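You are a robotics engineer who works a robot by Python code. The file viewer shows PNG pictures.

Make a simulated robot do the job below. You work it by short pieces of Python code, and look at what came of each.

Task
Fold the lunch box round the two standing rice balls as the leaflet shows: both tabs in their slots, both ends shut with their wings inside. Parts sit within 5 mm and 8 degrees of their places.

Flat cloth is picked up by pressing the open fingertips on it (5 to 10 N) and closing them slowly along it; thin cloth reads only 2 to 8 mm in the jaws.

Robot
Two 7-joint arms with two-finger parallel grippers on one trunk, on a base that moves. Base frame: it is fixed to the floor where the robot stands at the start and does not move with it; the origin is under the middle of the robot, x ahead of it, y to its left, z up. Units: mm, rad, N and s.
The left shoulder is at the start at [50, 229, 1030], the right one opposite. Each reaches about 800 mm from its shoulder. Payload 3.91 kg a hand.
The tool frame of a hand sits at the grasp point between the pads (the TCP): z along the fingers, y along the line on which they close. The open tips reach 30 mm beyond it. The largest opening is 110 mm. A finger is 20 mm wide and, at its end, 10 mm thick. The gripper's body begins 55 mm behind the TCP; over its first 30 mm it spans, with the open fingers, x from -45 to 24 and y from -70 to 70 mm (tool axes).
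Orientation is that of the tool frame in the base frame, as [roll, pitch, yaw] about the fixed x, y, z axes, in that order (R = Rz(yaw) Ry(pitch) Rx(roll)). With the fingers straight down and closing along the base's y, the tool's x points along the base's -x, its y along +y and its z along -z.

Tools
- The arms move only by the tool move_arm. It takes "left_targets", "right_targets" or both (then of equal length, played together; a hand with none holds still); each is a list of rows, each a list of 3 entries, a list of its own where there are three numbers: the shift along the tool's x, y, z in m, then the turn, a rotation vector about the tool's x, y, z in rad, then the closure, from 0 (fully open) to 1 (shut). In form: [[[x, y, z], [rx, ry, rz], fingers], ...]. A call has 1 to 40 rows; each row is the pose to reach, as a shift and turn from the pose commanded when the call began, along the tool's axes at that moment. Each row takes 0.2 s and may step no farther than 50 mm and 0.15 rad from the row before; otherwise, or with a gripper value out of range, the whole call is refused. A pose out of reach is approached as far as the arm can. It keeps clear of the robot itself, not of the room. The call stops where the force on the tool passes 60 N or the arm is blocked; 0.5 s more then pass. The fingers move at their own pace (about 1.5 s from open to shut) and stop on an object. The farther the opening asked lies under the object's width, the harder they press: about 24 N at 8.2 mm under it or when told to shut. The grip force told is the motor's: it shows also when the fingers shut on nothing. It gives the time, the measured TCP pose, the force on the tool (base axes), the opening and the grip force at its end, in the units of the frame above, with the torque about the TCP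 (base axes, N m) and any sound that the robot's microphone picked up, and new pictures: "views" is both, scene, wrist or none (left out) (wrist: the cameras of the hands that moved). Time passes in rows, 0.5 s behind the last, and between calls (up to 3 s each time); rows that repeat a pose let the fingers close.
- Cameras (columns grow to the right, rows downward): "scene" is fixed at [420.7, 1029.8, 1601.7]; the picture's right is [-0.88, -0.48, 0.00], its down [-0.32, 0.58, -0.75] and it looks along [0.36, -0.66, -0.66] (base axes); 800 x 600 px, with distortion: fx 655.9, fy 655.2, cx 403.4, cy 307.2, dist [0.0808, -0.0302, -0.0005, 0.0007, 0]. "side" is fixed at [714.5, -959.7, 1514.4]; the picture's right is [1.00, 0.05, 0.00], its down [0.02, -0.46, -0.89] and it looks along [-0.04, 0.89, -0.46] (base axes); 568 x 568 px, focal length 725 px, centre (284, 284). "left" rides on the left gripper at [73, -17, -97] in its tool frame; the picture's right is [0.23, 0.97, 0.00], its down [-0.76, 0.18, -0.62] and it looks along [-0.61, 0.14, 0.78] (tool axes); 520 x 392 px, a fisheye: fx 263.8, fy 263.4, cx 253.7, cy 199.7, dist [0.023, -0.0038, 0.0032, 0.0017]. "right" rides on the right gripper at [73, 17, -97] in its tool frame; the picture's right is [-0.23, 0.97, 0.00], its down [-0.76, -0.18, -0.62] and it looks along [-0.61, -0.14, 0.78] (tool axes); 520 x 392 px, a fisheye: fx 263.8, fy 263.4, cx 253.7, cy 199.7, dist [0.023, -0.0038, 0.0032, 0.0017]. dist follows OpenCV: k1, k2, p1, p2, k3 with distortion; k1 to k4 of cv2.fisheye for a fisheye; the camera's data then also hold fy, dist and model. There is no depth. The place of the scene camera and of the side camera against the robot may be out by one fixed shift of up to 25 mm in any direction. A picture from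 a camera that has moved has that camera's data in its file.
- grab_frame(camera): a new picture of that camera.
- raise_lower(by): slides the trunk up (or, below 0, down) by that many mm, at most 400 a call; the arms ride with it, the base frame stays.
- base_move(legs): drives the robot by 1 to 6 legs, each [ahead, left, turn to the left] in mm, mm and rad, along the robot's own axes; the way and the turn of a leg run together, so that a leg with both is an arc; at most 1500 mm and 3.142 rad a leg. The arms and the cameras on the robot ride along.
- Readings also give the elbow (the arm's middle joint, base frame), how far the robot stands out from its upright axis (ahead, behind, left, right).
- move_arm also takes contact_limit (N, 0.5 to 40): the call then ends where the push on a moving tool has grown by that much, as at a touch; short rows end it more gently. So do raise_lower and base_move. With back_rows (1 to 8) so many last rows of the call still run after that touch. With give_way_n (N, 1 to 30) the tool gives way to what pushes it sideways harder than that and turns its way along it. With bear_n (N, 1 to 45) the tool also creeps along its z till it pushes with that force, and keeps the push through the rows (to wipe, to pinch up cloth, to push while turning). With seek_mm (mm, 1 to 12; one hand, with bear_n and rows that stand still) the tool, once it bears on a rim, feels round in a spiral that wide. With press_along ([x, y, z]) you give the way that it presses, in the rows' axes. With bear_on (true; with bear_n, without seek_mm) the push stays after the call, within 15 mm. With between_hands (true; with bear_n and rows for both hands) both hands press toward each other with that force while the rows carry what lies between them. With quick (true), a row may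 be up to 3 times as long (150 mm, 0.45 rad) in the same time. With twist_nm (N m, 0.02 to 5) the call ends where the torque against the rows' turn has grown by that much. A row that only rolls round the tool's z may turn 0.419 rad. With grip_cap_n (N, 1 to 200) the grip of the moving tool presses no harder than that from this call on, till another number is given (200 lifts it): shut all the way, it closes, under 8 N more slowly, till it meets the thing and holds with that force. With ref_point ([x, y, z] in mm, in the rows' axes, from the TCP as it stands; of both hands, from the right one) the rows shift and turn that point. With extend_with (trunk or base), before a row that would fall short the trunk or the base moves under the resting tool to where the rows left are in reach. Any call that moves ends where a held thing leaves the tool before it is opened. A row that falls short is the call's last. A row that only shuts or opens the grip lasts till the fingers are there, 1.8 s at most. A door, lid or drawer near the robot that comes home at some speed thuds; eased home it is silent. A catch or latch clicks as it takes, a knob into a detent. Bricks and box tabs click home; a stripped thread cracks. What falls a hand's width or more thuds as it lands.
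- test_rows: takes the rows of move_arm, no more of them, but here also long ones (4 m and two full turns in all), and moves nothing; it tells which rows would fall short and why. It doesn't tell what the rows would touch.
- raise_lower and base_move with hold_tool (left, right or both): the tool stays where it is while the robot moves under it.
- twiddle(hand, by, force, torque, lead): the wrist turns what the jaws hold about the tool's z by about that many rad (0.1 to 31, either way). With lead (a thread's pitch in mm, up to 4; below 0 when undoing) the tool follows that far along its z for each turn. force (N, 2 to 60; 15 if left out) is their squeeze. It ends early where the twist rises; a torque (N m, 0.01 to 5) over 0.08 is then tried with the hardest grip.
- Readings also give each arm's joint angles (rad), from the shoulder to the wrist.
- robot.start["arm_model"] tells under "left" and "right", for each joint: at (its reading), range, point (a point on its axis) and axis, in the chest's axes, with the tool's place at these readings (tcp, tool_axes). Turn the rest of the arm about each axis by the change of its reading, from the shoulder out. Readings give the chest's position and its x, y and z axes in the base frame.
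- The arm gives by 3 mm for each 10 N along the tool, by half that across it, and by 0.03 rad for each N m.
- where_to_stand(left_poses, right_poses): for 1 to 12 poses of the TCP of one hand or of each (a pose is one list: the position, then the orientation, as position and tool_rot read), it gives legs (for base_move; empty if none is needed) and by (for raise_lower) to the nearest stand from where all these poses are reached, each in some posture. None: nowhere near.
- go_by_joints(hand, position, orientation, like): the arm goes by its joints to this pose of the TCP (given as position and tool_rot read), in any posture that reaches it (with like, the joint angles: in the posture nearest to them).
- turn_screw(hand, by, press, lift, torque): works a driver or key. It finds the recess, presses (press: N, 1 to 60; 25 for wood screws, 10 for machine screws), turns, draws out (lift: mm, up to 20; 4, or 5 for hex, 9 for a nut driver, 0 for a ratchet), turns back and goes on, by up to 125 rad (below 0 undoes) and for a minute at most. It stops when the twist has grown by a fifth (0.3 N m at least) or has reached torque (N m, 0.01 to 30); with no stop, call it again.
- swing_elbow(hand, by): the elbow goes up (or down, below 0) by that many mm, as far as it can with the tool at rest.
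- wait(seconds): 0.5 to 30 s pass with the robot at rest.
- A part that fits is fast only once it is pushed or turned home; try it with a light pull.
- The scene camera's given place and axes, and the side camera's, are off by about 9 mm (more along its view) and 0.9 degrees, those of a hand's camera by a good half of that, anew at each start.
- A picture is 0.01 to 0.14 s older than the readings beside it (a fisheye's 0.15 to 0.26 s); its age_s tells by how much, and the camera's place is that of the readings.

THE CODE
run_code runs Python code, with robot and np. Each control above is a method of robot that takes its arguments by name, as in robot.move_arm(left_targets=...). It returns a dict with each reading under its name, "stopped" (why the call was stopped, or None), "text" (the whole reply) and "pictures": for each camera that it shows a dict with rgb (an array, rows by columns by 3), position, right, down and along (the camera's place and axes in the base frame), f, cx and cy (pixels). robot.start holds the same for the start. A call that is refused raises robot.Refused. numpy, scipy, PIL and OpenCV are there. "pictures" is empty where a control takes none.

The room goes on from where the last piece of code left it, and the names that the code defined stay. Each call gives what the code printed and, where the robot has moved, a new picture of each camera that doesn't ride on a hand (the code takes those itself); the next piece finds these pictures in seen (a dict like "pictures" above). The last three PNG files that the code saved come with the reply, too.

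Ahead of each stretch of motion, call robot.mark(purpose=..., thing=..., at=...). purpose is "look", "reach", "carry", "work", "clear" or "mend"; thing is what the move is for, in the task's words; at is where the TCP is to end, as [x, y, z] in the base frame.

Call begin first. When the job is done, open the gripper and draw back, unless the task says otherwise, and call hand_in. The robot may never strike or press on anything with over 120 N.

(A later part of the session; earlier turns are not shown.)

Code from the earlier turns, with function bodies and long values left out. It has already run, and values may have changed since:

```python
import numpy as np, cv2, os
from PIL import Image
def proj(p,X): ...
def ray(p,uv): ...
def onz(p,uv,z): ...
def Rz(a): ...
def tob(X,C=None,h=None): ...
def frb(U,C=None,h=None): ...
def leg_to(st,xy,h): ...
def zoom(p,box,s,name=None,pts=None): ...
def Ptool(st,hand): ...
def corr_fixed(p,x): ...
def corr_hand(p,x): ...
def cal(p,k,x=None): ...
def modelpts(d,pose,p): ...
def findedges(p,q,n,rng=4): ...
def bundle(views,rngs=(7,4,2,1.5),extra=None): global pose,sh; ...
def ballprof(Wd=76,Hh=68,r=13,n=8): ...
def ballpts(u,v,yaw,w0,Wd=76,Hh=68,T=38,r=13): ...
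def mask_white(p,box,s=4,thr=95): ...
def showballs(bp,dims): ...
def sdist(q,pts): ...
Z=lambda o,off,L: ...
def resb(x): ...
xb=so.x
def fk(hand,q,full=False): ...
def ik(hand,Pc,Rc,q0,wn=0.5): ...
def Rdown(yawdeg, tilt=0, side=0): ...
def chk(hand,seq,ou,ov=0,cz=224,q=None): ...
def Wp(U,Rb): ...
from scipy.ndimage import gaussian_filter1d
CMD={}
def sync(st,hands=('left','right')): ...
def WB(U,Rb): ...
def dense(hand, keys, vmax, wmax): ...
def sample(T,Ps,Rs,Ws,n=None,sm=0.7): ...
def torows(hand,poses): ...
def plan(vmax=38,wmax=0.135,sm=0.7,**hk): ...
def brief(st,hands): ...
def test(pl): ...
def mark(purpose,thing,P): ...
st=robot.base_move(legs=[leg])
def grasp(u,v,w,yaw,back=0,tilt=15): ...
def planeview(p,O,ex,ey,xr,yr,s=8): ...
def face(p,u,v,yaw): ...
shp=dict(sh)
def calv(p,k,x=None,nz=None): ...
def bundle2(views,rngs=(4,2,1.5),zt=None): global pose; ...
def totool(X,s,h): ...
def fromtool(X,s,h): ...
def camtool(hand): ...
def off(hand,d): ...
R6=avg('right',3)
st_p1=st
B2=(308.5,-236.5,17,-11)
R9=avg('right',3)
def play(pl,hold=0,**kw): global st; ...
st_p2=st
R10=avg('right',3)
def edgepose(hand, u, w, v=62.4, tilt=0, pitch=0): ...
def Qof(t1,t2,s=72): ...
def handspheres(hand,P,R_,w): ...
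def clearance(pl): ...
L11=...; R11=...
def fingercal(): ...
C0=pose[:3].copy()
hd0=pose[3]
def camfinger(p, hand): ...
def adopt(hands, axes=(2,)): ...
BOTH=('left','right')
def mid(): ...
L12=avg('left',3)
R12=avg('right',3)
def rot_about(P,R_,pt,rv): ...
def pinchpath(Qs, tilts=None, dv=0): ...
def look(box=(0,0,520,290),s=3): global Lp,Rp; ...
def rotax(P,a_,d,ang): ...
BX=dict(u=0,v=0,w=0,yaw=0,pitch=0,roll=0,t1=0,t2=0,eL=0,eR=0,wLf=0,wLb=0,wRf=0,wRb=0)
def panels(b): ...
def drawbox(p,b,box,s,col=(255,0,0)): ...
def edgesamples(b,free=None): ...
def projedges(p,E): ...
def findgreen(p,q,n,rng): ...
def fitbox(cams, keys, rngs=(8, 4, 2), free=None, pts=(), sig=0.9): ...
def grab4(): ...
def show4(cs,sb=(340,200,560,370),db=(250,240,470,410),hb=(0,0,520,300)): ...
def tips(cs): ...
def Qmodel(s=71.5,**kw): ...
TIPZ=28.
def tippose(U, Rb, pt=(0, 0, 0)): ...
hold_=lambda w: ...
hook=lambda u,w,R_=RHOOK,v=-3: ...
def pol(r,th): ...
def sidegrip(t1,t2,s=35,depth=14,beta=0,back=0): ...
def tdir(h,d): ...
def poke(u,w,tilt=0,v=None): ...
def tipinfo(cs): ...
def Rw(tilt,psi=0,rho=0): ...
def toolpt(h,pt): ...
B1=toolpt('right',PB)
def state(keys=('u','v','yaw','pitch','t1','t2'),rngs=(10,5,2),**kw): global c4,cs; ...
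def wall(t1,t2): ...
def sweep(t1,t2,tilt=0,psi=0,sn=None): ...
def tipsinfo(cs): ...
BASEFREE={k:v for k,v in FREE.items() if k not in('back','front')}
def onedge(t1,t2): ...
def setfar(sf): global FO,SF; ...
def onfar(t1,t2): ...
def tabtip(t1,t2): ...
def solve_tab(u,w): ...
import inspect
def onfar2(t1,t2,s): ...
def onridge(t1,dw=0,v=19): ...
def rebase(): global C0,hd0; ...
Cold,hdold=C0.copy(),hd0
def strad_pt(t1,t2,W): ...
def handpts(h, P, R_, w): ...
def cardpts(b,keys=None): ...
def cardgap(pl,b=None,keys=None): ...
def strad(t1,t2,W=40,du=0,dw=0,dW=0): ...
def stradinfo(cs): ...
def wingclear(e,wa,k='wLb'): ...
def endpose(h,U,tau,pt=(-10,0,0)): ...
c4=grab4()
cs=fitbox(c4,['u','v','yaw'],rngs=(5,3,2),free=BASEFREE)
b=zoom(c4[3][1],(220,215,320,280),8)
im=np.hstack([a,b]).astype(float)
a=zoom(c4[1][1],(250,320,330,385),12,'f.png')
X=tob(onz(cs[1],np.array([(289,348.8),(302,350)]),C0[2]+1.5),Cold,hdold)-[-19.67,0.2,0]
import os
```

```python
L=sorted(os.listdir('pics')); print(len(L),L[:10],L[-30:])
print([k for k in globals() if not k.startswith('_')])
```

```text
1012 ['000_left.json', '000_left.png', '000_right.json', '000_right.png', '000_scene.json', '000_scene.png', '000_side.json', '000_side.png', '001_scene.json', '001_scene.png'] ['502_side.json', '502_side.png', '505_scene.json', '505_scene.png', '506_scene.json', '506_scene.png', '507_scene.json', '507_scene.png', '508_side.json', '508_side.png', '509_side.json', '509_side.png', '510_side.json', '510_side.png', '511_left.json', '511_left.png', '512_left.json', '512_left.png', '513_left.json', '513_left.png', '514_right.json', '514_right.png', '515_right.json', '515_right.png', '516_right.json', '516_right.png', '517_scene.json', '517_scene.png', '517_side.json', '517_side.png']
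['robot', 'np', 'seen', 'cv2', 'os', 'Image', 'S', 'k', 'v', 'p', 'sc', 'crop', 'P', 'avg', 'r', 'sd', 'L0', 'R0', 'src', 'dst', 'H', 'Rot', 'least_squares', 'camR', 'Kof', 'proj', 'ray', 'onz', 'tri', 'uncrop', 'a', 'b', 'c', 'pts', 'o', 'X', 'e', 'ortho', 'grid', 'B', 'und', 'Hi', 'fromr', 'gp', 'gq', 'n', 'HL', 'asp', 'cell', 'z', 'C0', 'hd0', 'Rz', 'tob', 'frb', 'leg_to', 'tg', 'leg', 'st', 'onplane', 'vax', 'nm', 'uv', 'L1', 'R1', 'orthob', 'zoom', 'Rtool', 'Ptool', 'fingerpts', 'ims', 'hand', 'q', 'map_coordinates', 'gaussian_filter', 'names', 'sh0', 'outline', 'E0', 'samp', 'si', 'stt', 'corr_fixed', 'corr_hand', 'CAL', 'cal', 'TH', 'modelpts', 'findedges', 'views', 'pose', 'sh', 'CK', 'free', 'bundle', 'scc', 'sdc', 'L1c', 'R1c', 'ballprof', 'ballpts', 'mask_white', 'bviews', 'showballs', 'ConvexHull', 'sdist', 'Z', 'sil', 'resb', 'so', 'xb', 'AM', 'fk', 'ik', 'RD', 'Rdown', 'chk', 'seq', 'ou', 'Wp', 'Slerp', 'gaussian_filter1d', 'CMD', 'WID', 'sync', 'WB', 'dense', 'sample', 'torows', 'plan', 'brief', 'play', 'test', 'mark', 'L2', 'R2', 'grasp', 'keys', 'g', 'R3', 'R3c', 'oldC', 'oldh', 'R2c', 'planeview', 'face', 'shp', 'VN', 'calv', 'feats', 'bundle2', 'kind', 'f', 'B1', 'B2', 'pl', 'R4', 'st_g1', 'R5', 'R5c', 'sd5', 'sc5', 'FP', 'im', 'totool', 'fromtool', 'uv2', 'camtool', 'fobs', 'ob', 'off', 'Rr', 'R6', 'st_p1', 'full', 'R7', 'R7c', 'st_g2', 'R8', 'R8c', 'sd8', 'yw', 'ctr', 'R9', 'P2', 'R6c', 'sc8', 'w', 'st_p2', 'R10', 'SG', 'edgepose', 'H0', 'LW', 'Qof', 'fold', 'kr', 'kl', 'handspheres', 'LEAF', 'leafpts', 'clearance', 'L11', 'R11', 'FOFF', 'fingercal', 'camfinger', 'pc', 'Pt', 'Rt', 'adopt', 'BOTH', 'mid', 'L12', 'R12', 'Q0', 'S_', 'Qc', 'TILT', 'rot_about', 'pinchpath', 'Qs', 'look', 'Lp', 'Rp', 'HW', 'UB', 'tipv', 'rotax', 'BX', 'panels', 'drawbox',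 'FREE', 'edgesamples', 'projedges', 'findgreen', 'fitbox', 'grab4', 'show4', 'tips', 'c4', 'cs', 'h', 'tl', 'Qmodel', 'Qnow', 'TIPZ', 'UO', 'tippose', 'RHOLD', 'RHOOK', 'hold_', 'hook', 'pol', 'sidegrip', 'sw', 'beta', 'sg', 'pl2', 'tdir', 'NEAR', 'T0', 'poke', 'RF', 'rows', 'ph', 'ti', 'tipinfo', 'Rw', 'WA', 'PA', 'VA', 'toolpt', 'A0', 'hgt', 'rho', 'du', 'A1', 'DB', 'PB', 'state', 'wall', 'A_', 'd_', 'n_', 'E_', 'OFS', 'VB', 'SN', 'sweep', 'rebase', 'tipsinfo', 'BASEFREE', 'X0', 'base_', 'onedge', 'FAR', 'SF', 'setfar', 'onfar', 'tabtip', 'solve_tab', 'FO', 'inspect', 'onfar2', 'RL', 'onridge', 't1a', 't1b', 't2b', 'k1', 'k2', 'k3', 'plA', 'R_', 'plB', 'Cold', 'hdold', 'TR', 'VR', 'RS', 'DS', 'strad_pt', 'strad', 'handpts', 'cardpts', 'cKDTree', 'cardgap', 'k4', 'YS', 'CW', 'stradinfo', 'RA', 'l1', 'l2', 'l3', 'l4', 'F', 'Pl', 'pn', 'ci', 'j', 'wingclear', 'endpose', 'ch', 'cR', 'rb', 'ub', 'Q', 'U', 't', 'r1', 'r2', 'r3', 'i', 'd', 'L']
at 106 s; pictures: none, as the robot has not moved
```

View /workdir/runs/start0/leafr.png

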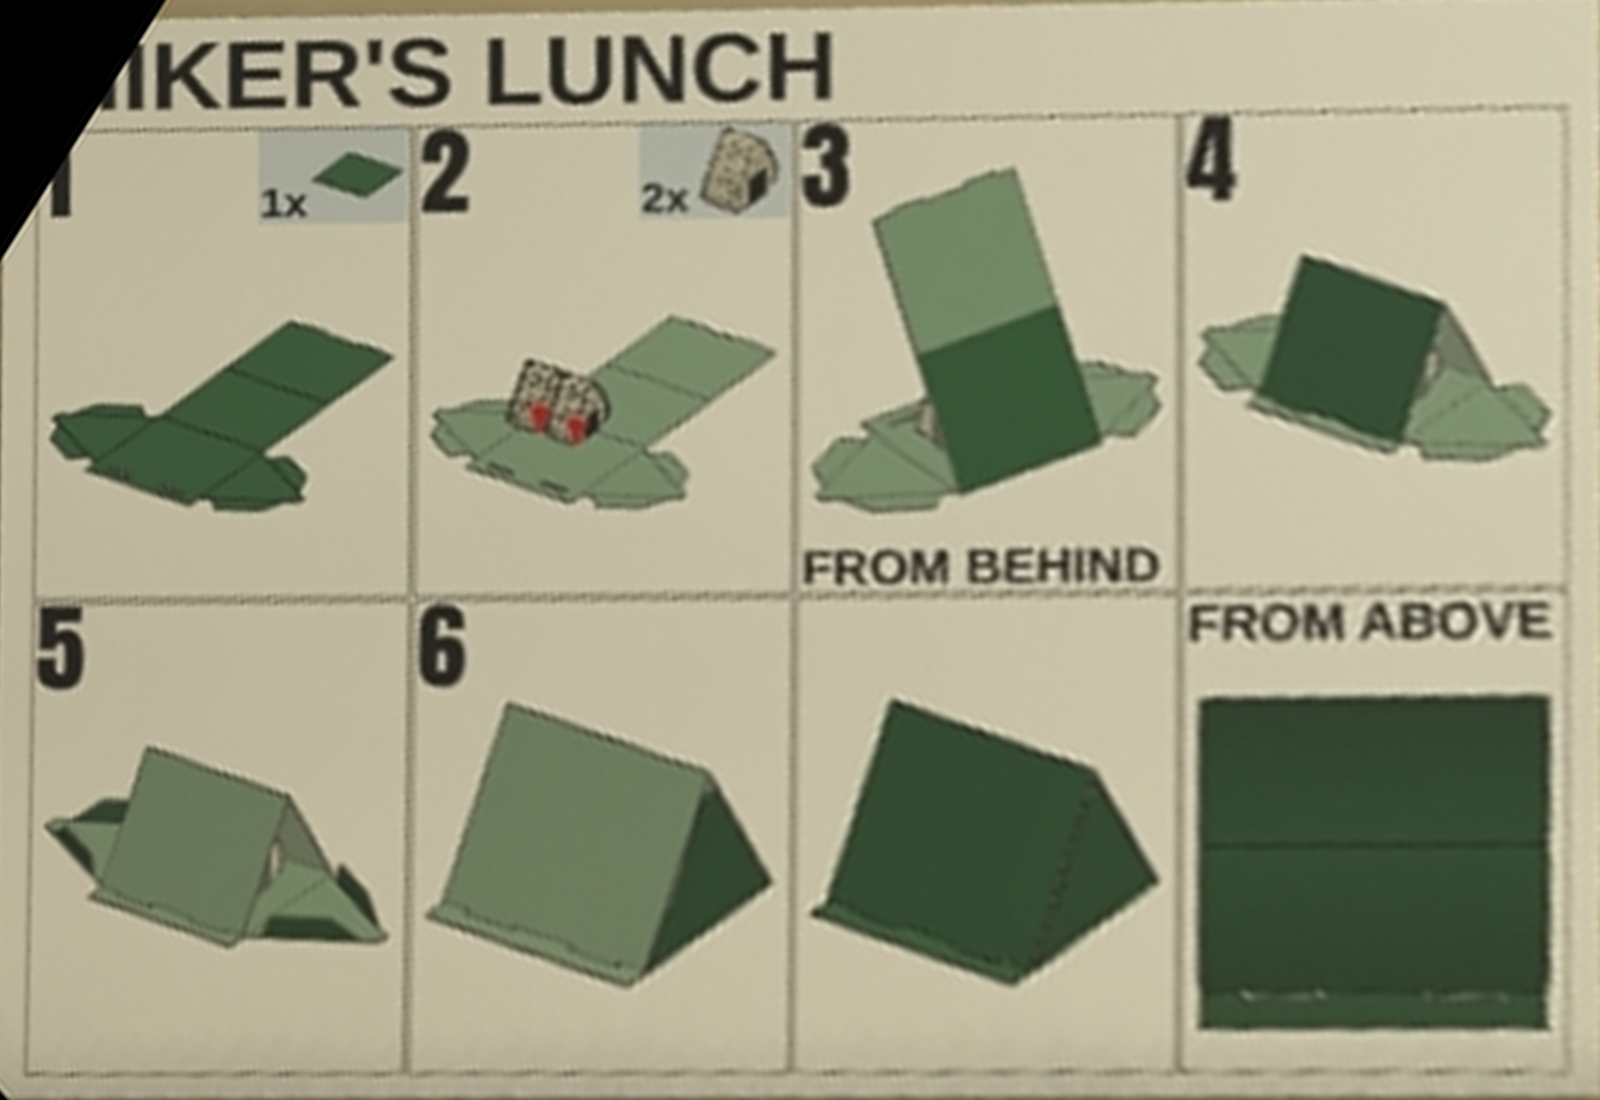

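View /workdir/runs/start0/c2.png

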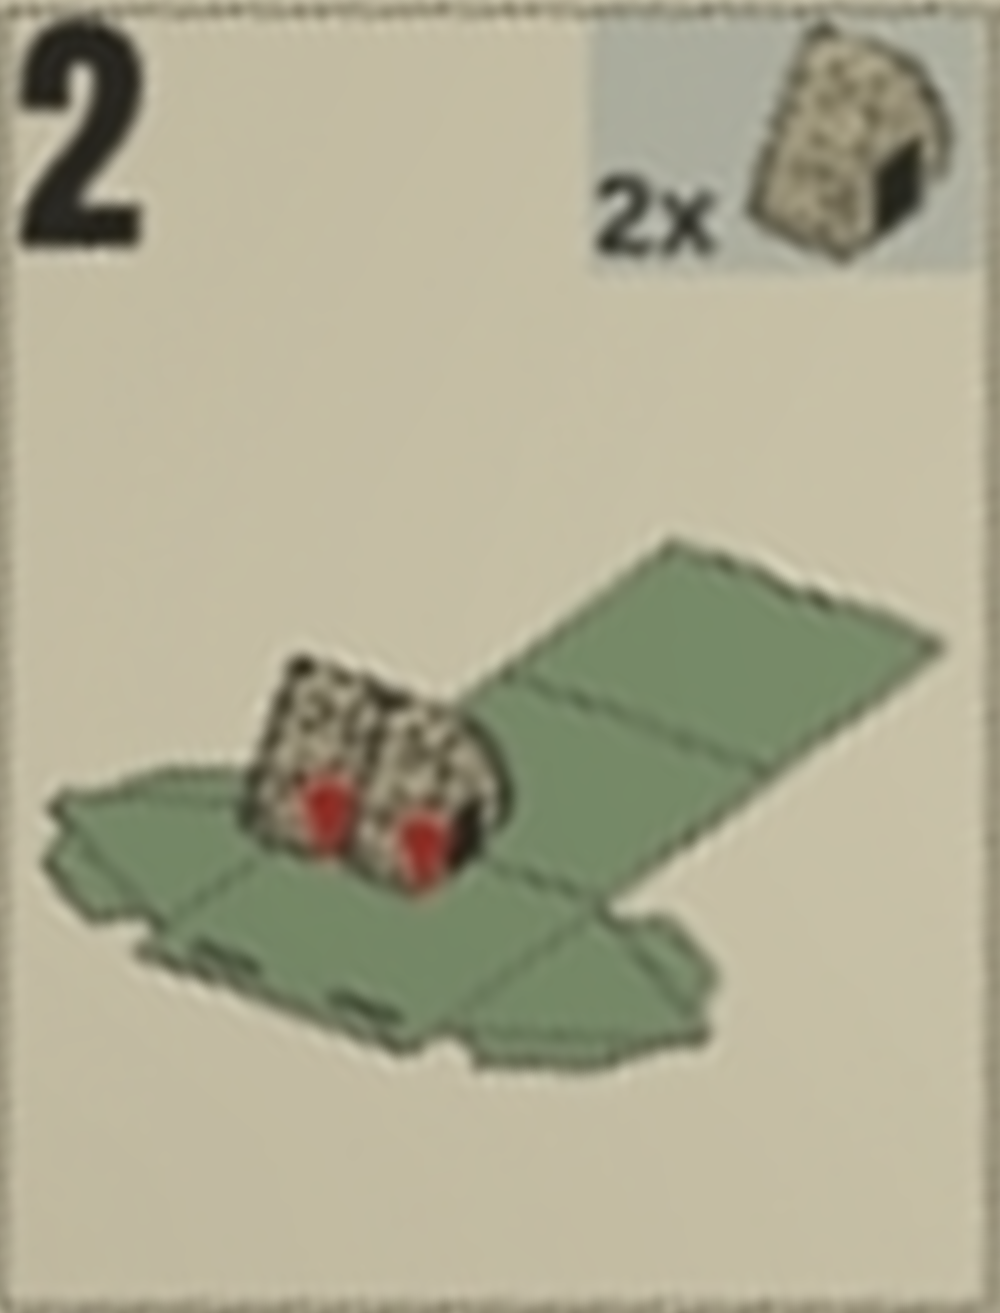

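```python
import json
SD=[f for f in L if f.endswith('_side.png')]
print(json.load(open('pics/'+SD[50][:-4]+'.json')).keys())
out=[];prev=None
for f in SD:
    im=np.array(Image.open('pics/'+f).convert('RGB')); c=im[290:395,245:365].astype(float); c=cv2.GaussianBlur(c,(0,0),1.5)
    if prev is None or np.percentile(np.abs(c/c.mean()-prev/prev.mean()),98)>0.2: out.append((f,im))
    prev=c
print([f for f,_ in out])
T=[]
for f,im in out[-24:]:
    z_=zoom({'rgb':im},(250,295,360,390),2.9); cv2.putText(z_,f[:3],(250,265),0,0.7,(255,255,255),2); T.append(z_)
while len(T)%5: T.append(T[0]*0)
Image.fromarray(np.vstack([np.hstack(T[i:i+5]) for i in range(0,len(T),5)])).save('f.png')
Image.fromarray(np.vstack([np.hstack([R10['rgb'],L11['rgb'],R11['rgb']]),np.hstack([L12['rgb'],R12['rgb'],Rp['rgb']])])).save('h.png')
```

```text
dict_keys(['position', 'right', 'down', 'along', 'f', 'cx', 'cy', 'age_s'])
['000_side.png', '084_side.png', '089_side.png', '095_side.png', '108_side.png', '113_side.png', '120_side.png', '130_side.png', '137_side.png', '155_side.png', '165_side.png', '167_side.png', '185_side.png', '202_side.png', '216_side.png', '235_side.png', '281_side.png', '311_side.png', '340_side.png', '354_side.png', '383_side.png', '398_side.png', '427_side.png', '447_side.png', '462_side.png', '476_side.png', '490_side.png', '508_side.png']
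at 106 s; pictures: f.png, h.png
```

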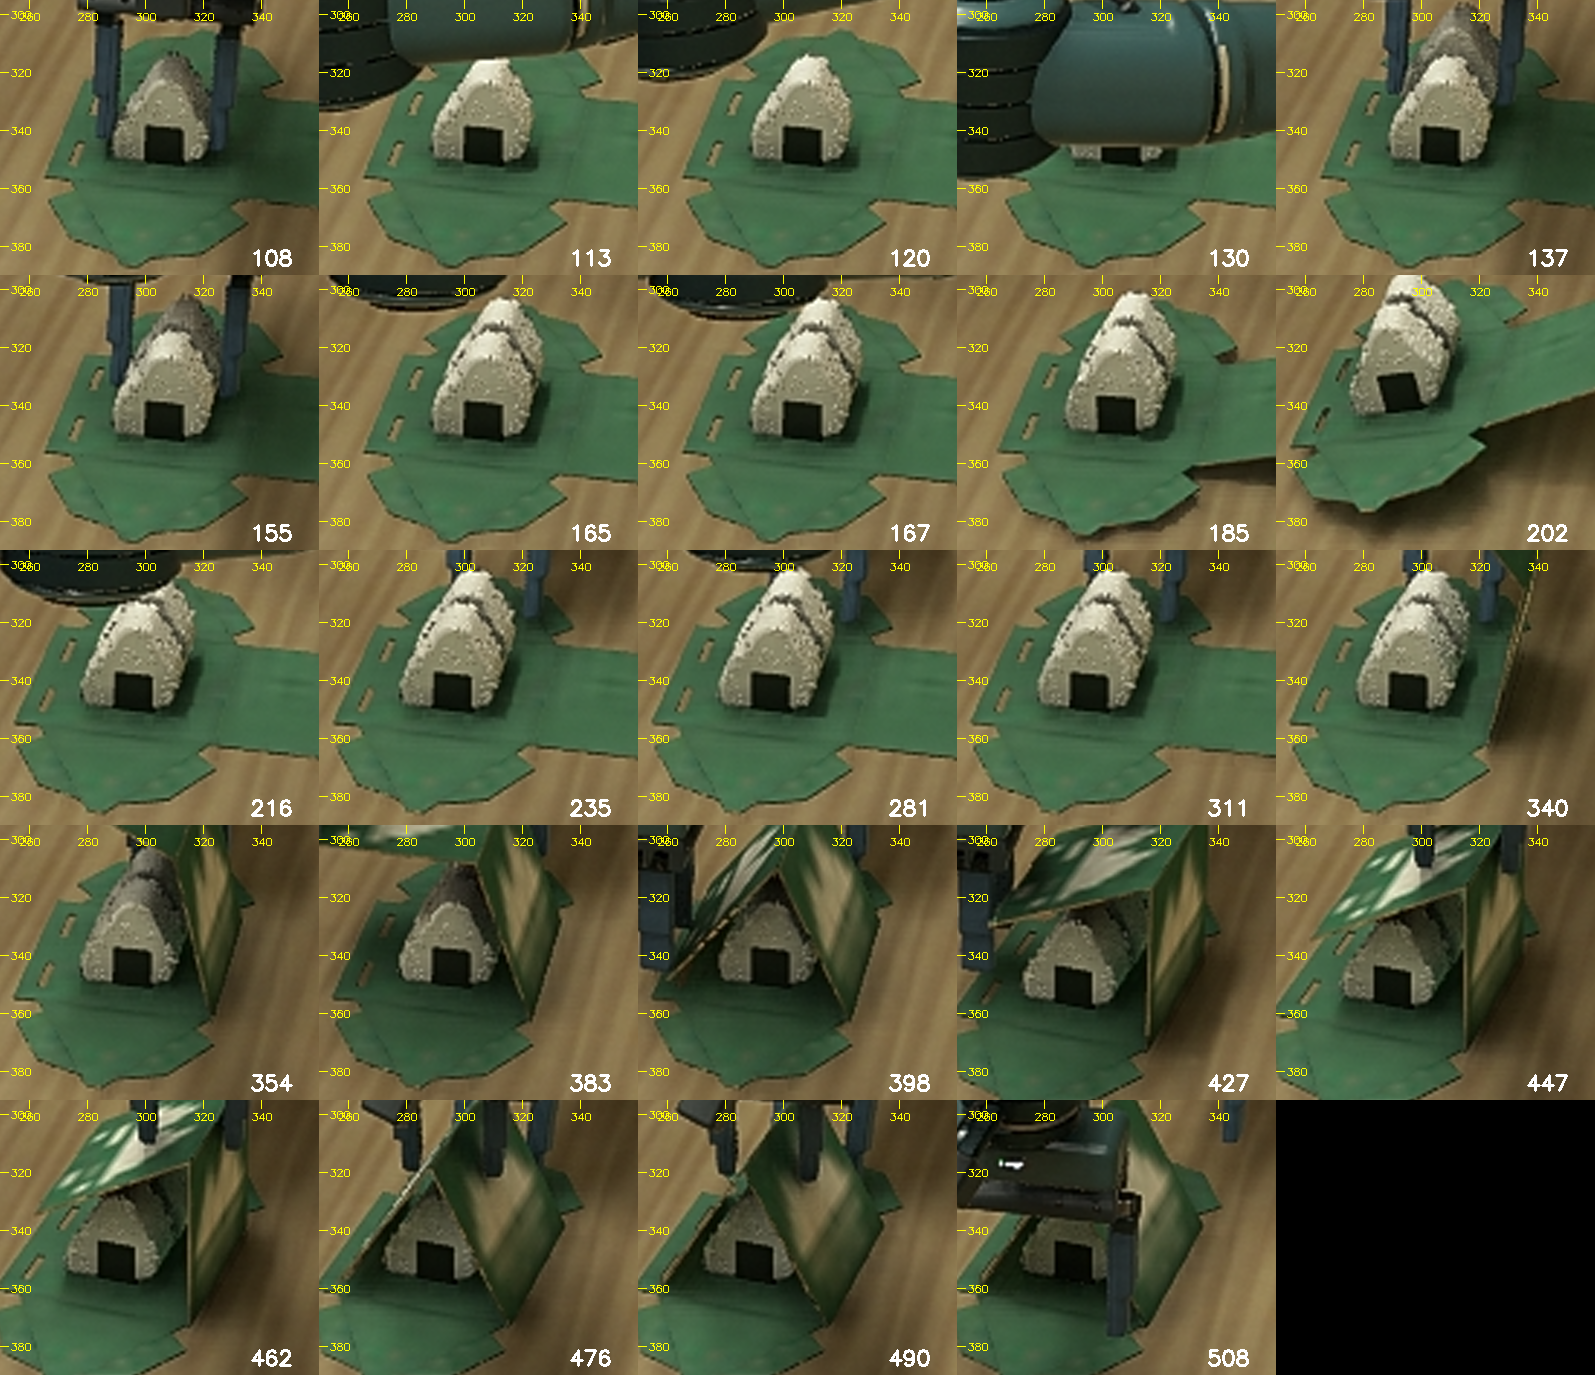

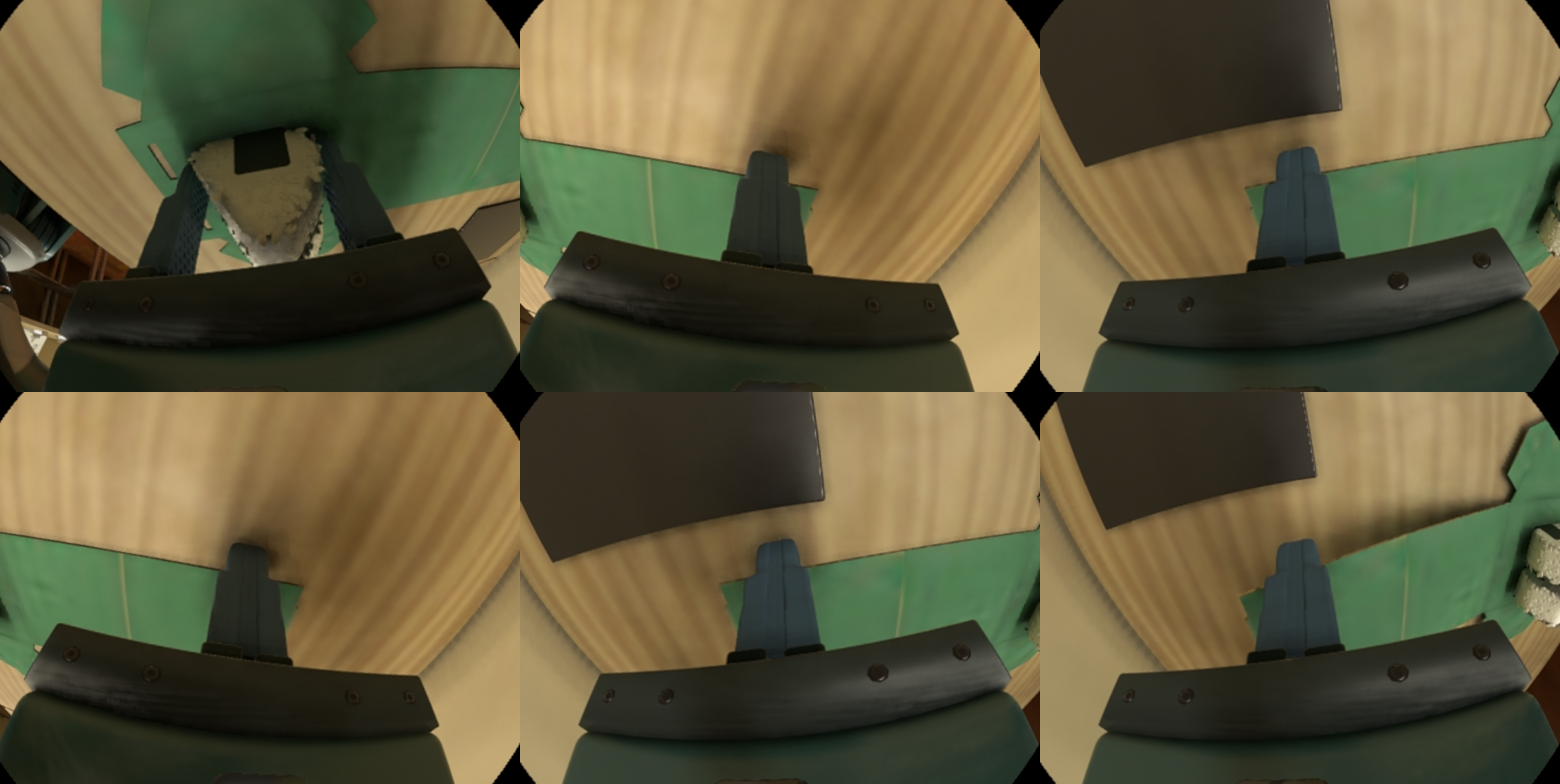

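```python
def gam(im): return np.clip((im/255.)**0.65*300,0,255).astype(np.uint8)
Image.fromarray(gam(np.vstack([np.hstack([zoom(R6,(100,60,380,280),2.85),zoom(R10,(100,60,380,280),2.85)]),np.hstack([zoom(R9,(100,60,380,280),2.85),zoom(Rp,(400,60,680,280),2.85)])]))).save('f.png')
print(B1,B2,shp,face,xb)
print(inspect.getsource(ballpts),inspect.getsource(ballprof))
for nm in('R6c','R6','R9','R10'): print(nm,tob(globals()[nm]['position'],Cold,hdold))
print(tob(Ptool(st_p1,'right'),Cold,hdold),tob(Ptool(st_p2,'right'),Cold,hdold))
```

```text
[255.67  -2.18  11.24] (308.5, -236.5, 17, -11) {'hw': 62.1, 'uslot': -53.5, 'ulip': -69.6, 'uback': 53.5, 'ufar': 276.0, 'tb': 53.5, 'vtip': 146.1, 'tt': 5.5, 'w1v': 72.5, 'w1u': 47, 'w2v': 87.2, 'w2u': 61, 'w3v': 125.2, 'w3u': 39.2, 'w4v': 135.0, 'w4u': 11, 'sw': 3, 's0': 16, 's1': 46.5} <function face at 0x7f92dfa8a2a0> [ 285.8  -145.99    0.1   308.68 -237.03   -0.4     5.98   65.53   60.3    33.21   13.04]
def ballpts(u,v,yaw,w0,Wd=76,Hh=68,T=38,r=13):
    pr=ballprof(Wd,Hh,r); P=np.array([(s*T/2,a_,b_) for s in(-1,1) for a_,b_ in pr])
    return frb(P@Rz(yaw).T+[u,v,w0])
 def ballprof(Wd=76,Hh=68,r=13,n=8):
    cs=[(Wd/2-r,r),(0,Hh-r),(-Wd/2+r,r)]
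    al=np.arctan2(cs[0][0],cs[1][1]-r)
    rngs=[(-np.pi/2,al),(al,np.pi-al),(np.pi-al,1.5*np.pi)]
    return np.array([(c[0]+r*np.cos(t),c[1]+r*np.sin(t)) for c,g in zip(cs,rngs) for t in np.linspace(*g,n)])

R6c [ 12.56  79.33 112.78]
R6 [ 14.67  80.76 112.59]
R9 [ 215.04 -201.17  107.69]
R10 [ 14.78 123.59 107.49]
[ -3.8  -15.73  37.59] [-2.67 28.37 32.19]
at 106 s; pictures: f.png
```

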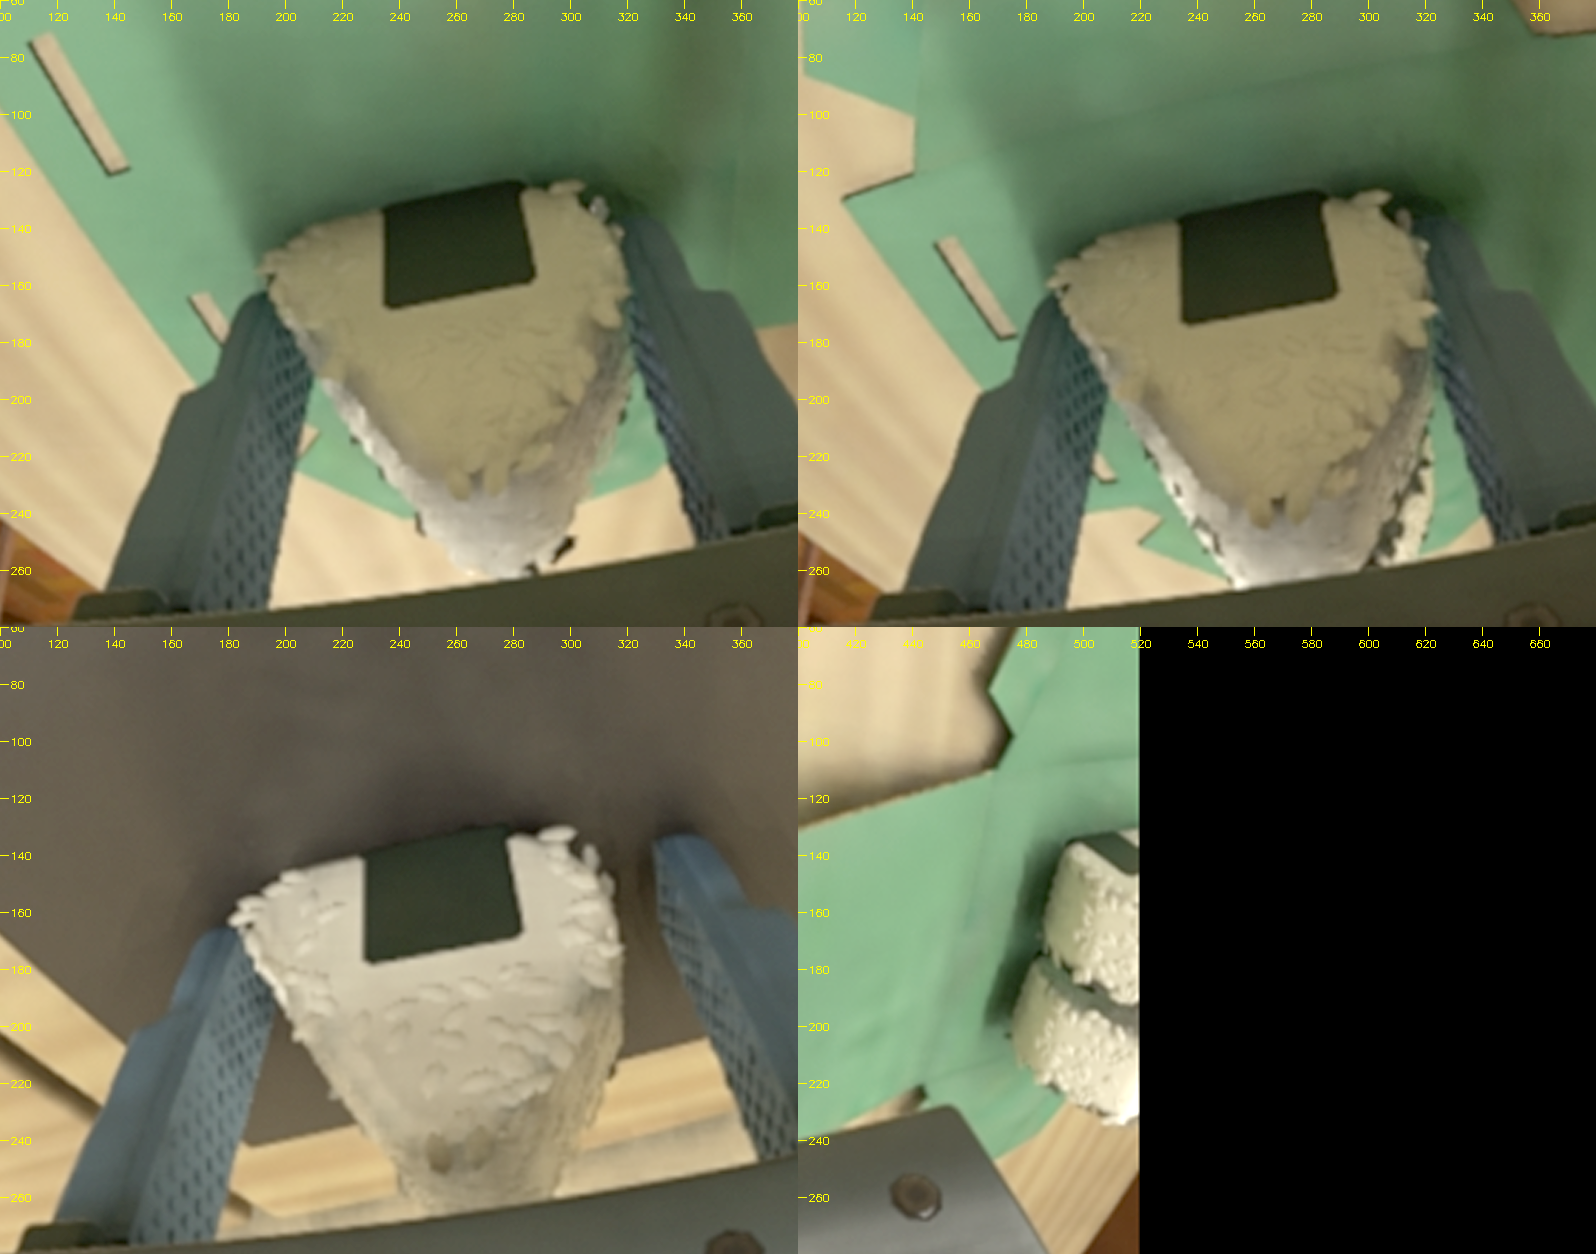

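```python
for nm,p,uv in(('R6',cal(R6,'right'),[(234.5,133),(283,123.5),(110,75),(117.5,71.5),(138,121.5),(145.5,119),(167,164),(173,162.5)]),('R10',cal(R10,'right'),[(233.5,137),(284,126.5),(147.5,146),(154,142.5),(170,179),(177,177.5),(115.5,129.5)])):
    print(nm); print(tob(onz(p,np.array(uv),C0[2]+1.5),Cold,hdold))
# patch top corners, taken on the plane of the face
def onv(p,uv,v,C=None,h=None):
    o=tob(p['position'],C,h); d=ray(p,np.array(uv,float))@Rz(hd0 if h is None else h); return o+d*((v-o[1])/d[:,1])[:,None]
print(onv(cs[2],[(205.3,257.2),(235.2,261.5)],42+BX['v']),onv(cs[3],[(255.5,259),(285,256.5)],-31+BX['v']))
im=np.array(Image.open('pics/165_side.png').convert('RGB')); zoom({'rgb':im},(270,295,350,375),12,'f.png');
```

```text
R6
[[-10.6   -6.41   1.5 ]
 [ 15.66  -6.68   1.5 ]
 [-56.95  46.84   1.5 ]
 [-52.46  46.92   1.5 ]
 [-57.12  16.99   1.5 ]
 [-52.4   16.99   1.5 ]
 [-56.22 -17.25   1.5 ]
 [-52.09 -17.23   1.5 ]]
R10
[[-10.52  37.22   1.5 ]
 [ 16.06  37.45   1.5 ]
 [-57.2   45.37   1.5 ]
 [-52.47  46.43   1.5 ]
 [-57.2   16.53   1.5 ]
 [-52.36  16.48   1.5 ]
 [-68.42  61.86   1.5 ]]
[[-11.14  41.01  28.01]
 [ 12.66  41.01  27.58]] [[ 11.24 -31.99  28.45]
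 [-12.85 -31.99  27.99]]
at 106 s; pictures: f.png
```

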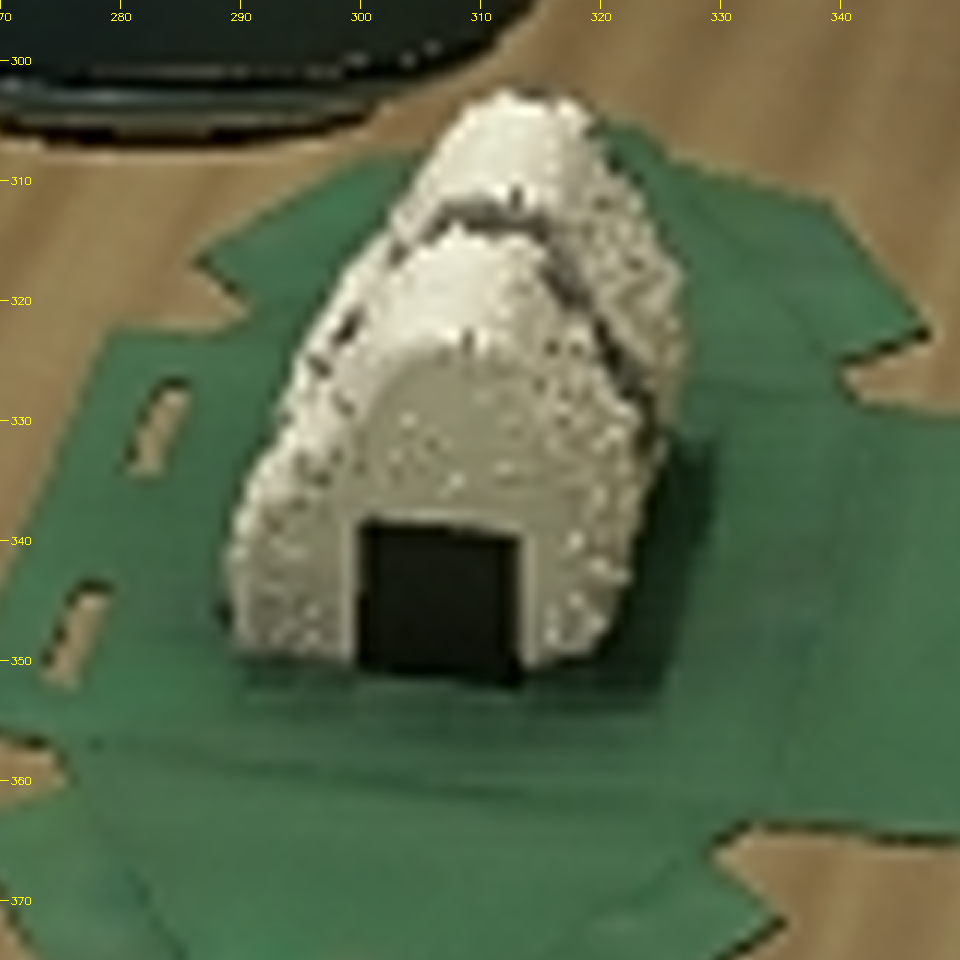

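```python
def loadpic(n,cam):
    fs=[f for f in L if f.endswith('_'+cam+'.png') and n<=int(f[:3])<n+3]
    ims=[np.array(Image.open('pics/'+f).convert('RGB')).astype(float) for f in fs]; j=json.load(open('pics/'+fs[0][:-4]+'.json'))
    p={k:(np.array(v) if isinstance(v,list) else v) for k,v in j.items()}; p['rgb']=np.mean(ims,0).astype(np.uint8); return p
print([f[:3] for f in L if f.endswith('_left.png') and int(f[:3])>200])
print([f[:3] for f in L if f.endswith('_right.png') and int(f[:3])>100])
print(c4[2][1].keys())
im=np.array(Image.open('c2.png').convert('RGB')).astype(float)
red=np.clip(im[...,0]-1.35*im[...,1]-10,0,None); Y,X=np.mgrid[:im.shape[0],:im.shape[1]]
cc=[]
for x0,x1 in((280,372),(380,470)):
    m=red*(X>x0)*(X<x1)*(Y>740)*(Y<920); cc.append([(m*X).sum()/m.sum(),(m*Y).sum()/m.sum()])
cc=np.array(cc); print(cc,cc[1]-cc[0])
```

```text
['205', '206', '207', '219', '220', '221', '238', '239', '240', '255', '256', '257', '269', '270', '271', '284', '285', '286', '300', '301', '302', '314', '315', '316', '328', '329', '330', '343', '344', '345', '357', '358', '359', '371', '372', '373', '386', '387', '388', '401', '402', '403', '414', '415', '416', '430', '431', '432', '450', '451', '452', '465', '466', '467', '479', '480', '481', '493', '494', '495', '511', '512', '513']
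['105', '106', '107', '110', '111', '112', '116', '117', '118', '119', '127', '128', '129', '133', '134', '135', '136', '151', '152', '153', '161', '162', '163', '164', '174', '175', '176', '182', '183', '184', '195', '196', '197', '208', '209', '210', '222', '223', '224', '241', '242', '243', '258', '259', '260', '272', '273', '274', '287', '288', '289', '303', '304', '305', '317', '318', '319', '331', '332', '333', '346', '347', '348', '360', '361', '362', '374', '375', '376', '389', '390', '391', '404', '405', '406', '417', '418', '419', '433', '434', '435', '453', '454', '455', '468', '469', '470', '482', '483', '484', '496', '497', '498', '514', '515', '516']
dict_keys(['position', 'right', 'down', 'along', 'f', 'cx', 'cy', 'fy', 'dist', 'model', 'age_s', 'rgb'])
[[327.99 810.8 ]
 [424.5  845.64]] [96.51 34.84]
at 106 s; pictures: none, as the robot has not moved
```

```python
BXnow=dict(BX); Cn,hn=C0.copy(),hd0
def floorview(p,kind,s,bx,u=(-45,45),v=(20,70),k=9):
    BX.update(bx); cs_=fitbox([(kind,p)],[],rngs=(6,3,2),free=BASEFREE,sig=3.0) ; q=cs_[0]
    U,V=np.meshgrid(np.arange(u[0],u[1],1/k),np.arange(v[0],v[1],1/k)*s)
    P=np.stack([U.ravel(),V.ravel(),U.ravel()*0+1.5],1)@Rz(np.radians(BX['yaw'])).T+[BX['u'],BX['v'],0]
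    uv=proj(q,frb(P)).reshape(*U.shape,2).astype(np.float32); im=gam(cv2.remap(q['rgb'],uv[...,0],uv[...,1],cv2.INTER_CUBIC))
    for y in range(v[0],v[1],5): cv2.line(im,(0,(y-v[0])*k),(14,(y-v[0])*k),(255,255,0),1); cv2.putText(im,str(y),(16,(y-v[0])*k+4),0,0.4,(255,255,0),1)
    g=cv2.remap(q['rgb'],uv[...,0],uv[...,1],cv2.INTER_CUBIC)[...,1].astype(float)[:,int((-8-u[0])*k):int((8-u[0])*k)].mean(1)
    d=np.gradient(gaussian_filter1d(g,3)); i=np.argmax(d[5*k:32*k])+5*k; print('   face at',round(v[0]+i/k,1))
    return im
ims=[]
for n in(238,401,430,465,493,511):
    p=cal(loadpic(n,'left'),'left')
    if n<420: C0,hd0=Cold,hdold; bx=dict(u=-19.67,v=0.2,yaw=-0.42)
    else: C0,hd0=Cn,hn; bx=dict(u=0,v=0,yaw=0)
    print(n,end=' '); ims.append(floorview(p,'left',1,bx))
for n in(482,514):
    print(n,end=' '); ims.append(floorview(cal(loadpic(n,'right'),'right'),'right',-1,dict(u=0,v=0,yaw=0)))
C0,hd0=Cn,hn; BX.update(BXnow)
Image.fromarray(np.vstack([np.hstack(ims[i:i+2]) for i in range(0,8,2)])).save('f.png')
```

```text
238 [88] rms 0.2 {} [2.73 1.29 1.91]
   face at 39.0
401 [65] rms 0.3 {} [1.25 0.51 0.67]
   face at 39.1
430 [40] rms 0.63 {} [ 1.64 -0.9   1.96]
   face at 43.1
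465 [81] rms 0.24 {} [2.06 0.45 1.12]
   face at 42.4
493 [77] rms 0.24 {} [2.13 0.56 1.21]
   face at 42.6
511 [66] rms 0.21 {} [ 2.45 -1.57 -1.09]
   face at 42.7
482 [41] rms 0.21 {} [-1.38  2.05  2.99]
   face at 31.8
514 [70] rms 0.24 {} [-2.27  1.06  3.53]
   face at 31.1
at 106 s; pictures: f.png
```

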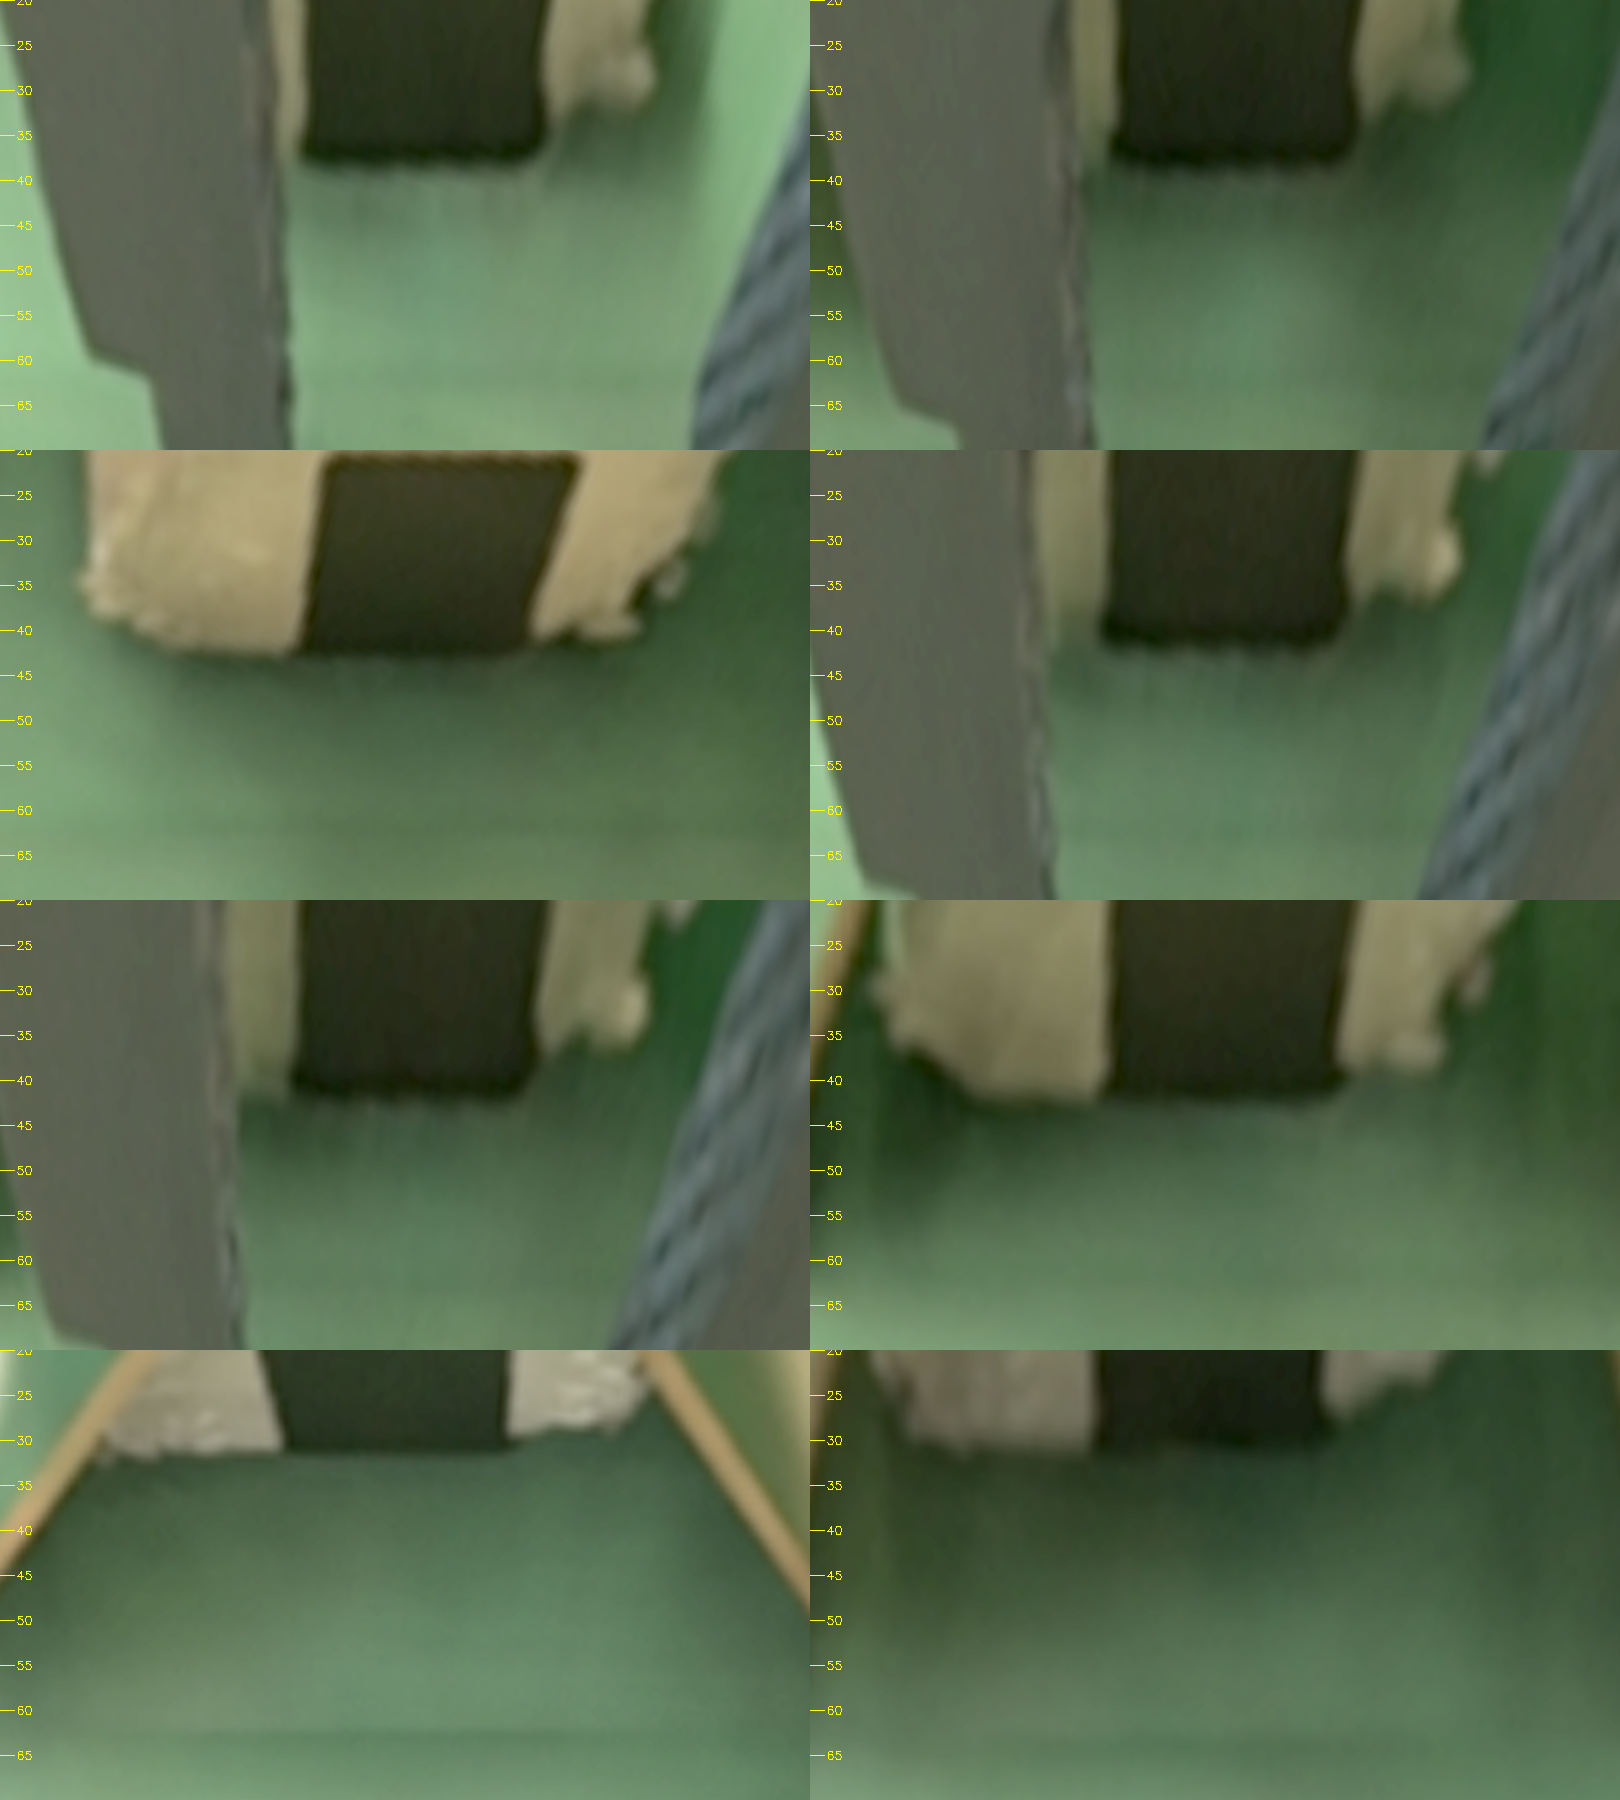

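```python
BX.update(u=0.,v=-0.5,yaw=0.)
leg=leg_to(st,frb([-440,28,0])[:2],hd0); print(leg)
mark('mend','lunch box (stand square to it)',CMD['right'][0])
st=robot.base_move(legs=[leg],hold_tool='both')
brief(st,BOTH); rb=st['robot x, y, heading']; print(tob([rb[0],rb[1],C0[2]]),np.degrees(rb[2]-hd0))
c4=grab4(); cs=fitbox(c4,['u','v','yaw'],rngs=(6,3,2),free=BASEFREE,sig=1.5)
for i,h in((2,'left'),(3,'right')):
    Pt,Rt=camfinger(cs[i],h); print(h,'cam',tob(Pt+Rt@[0,0,30]),'read',tob(fromtool([0,0,TIPZ],st,h)),'cmd',toolpt(h,(0,0,0)))
```

```text
[-97.05098323068309, 54.217401260485936, -0.12902330959801747]
t=108.4 stopped=None
 left: box [  1.48 130.16  58.59] err [1.48 1.16 0.59] rot [-0.26  0.11 -0.01] F [-0.16 -0.88 -0.1 ] w 98.6 g 0.0 q [ 2.16  0.38 -2.25  1.8  -1.08  1.08  2.67]
 right: box [   0.74 -128.38   62.89] err [-0.85  1.96 -0.55] rot [-0.19  0.02  0.22] F [0.27 0.5  1.4 ] w 98.1 g 0.0 q [ 1.98  0.71 -2.    1.87 -1.29  1.29  2.5 ]
[-438.78   29.81    0.  ] 0.17322288012779613
[67, 90, 66, 70] rms 0.35 {'u': (0.2, 0.2), 'v': (-0.8, 0.3), 'yaw': (0.0, 0.1)} [ 1.2  -1.21 -1.65 -0.89  0.53  0.64]
left cam [  1.46 130.14  31.03] read [  1.61 130.21  30.59] cmd [ -0. 129.  30.]
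right cam [   2.38 -126.4    35.68] read [   0.44 -126.95   34.93] cmd [   1.39 -128.89   35.48]
at 108 s; pictures: scene, side
```

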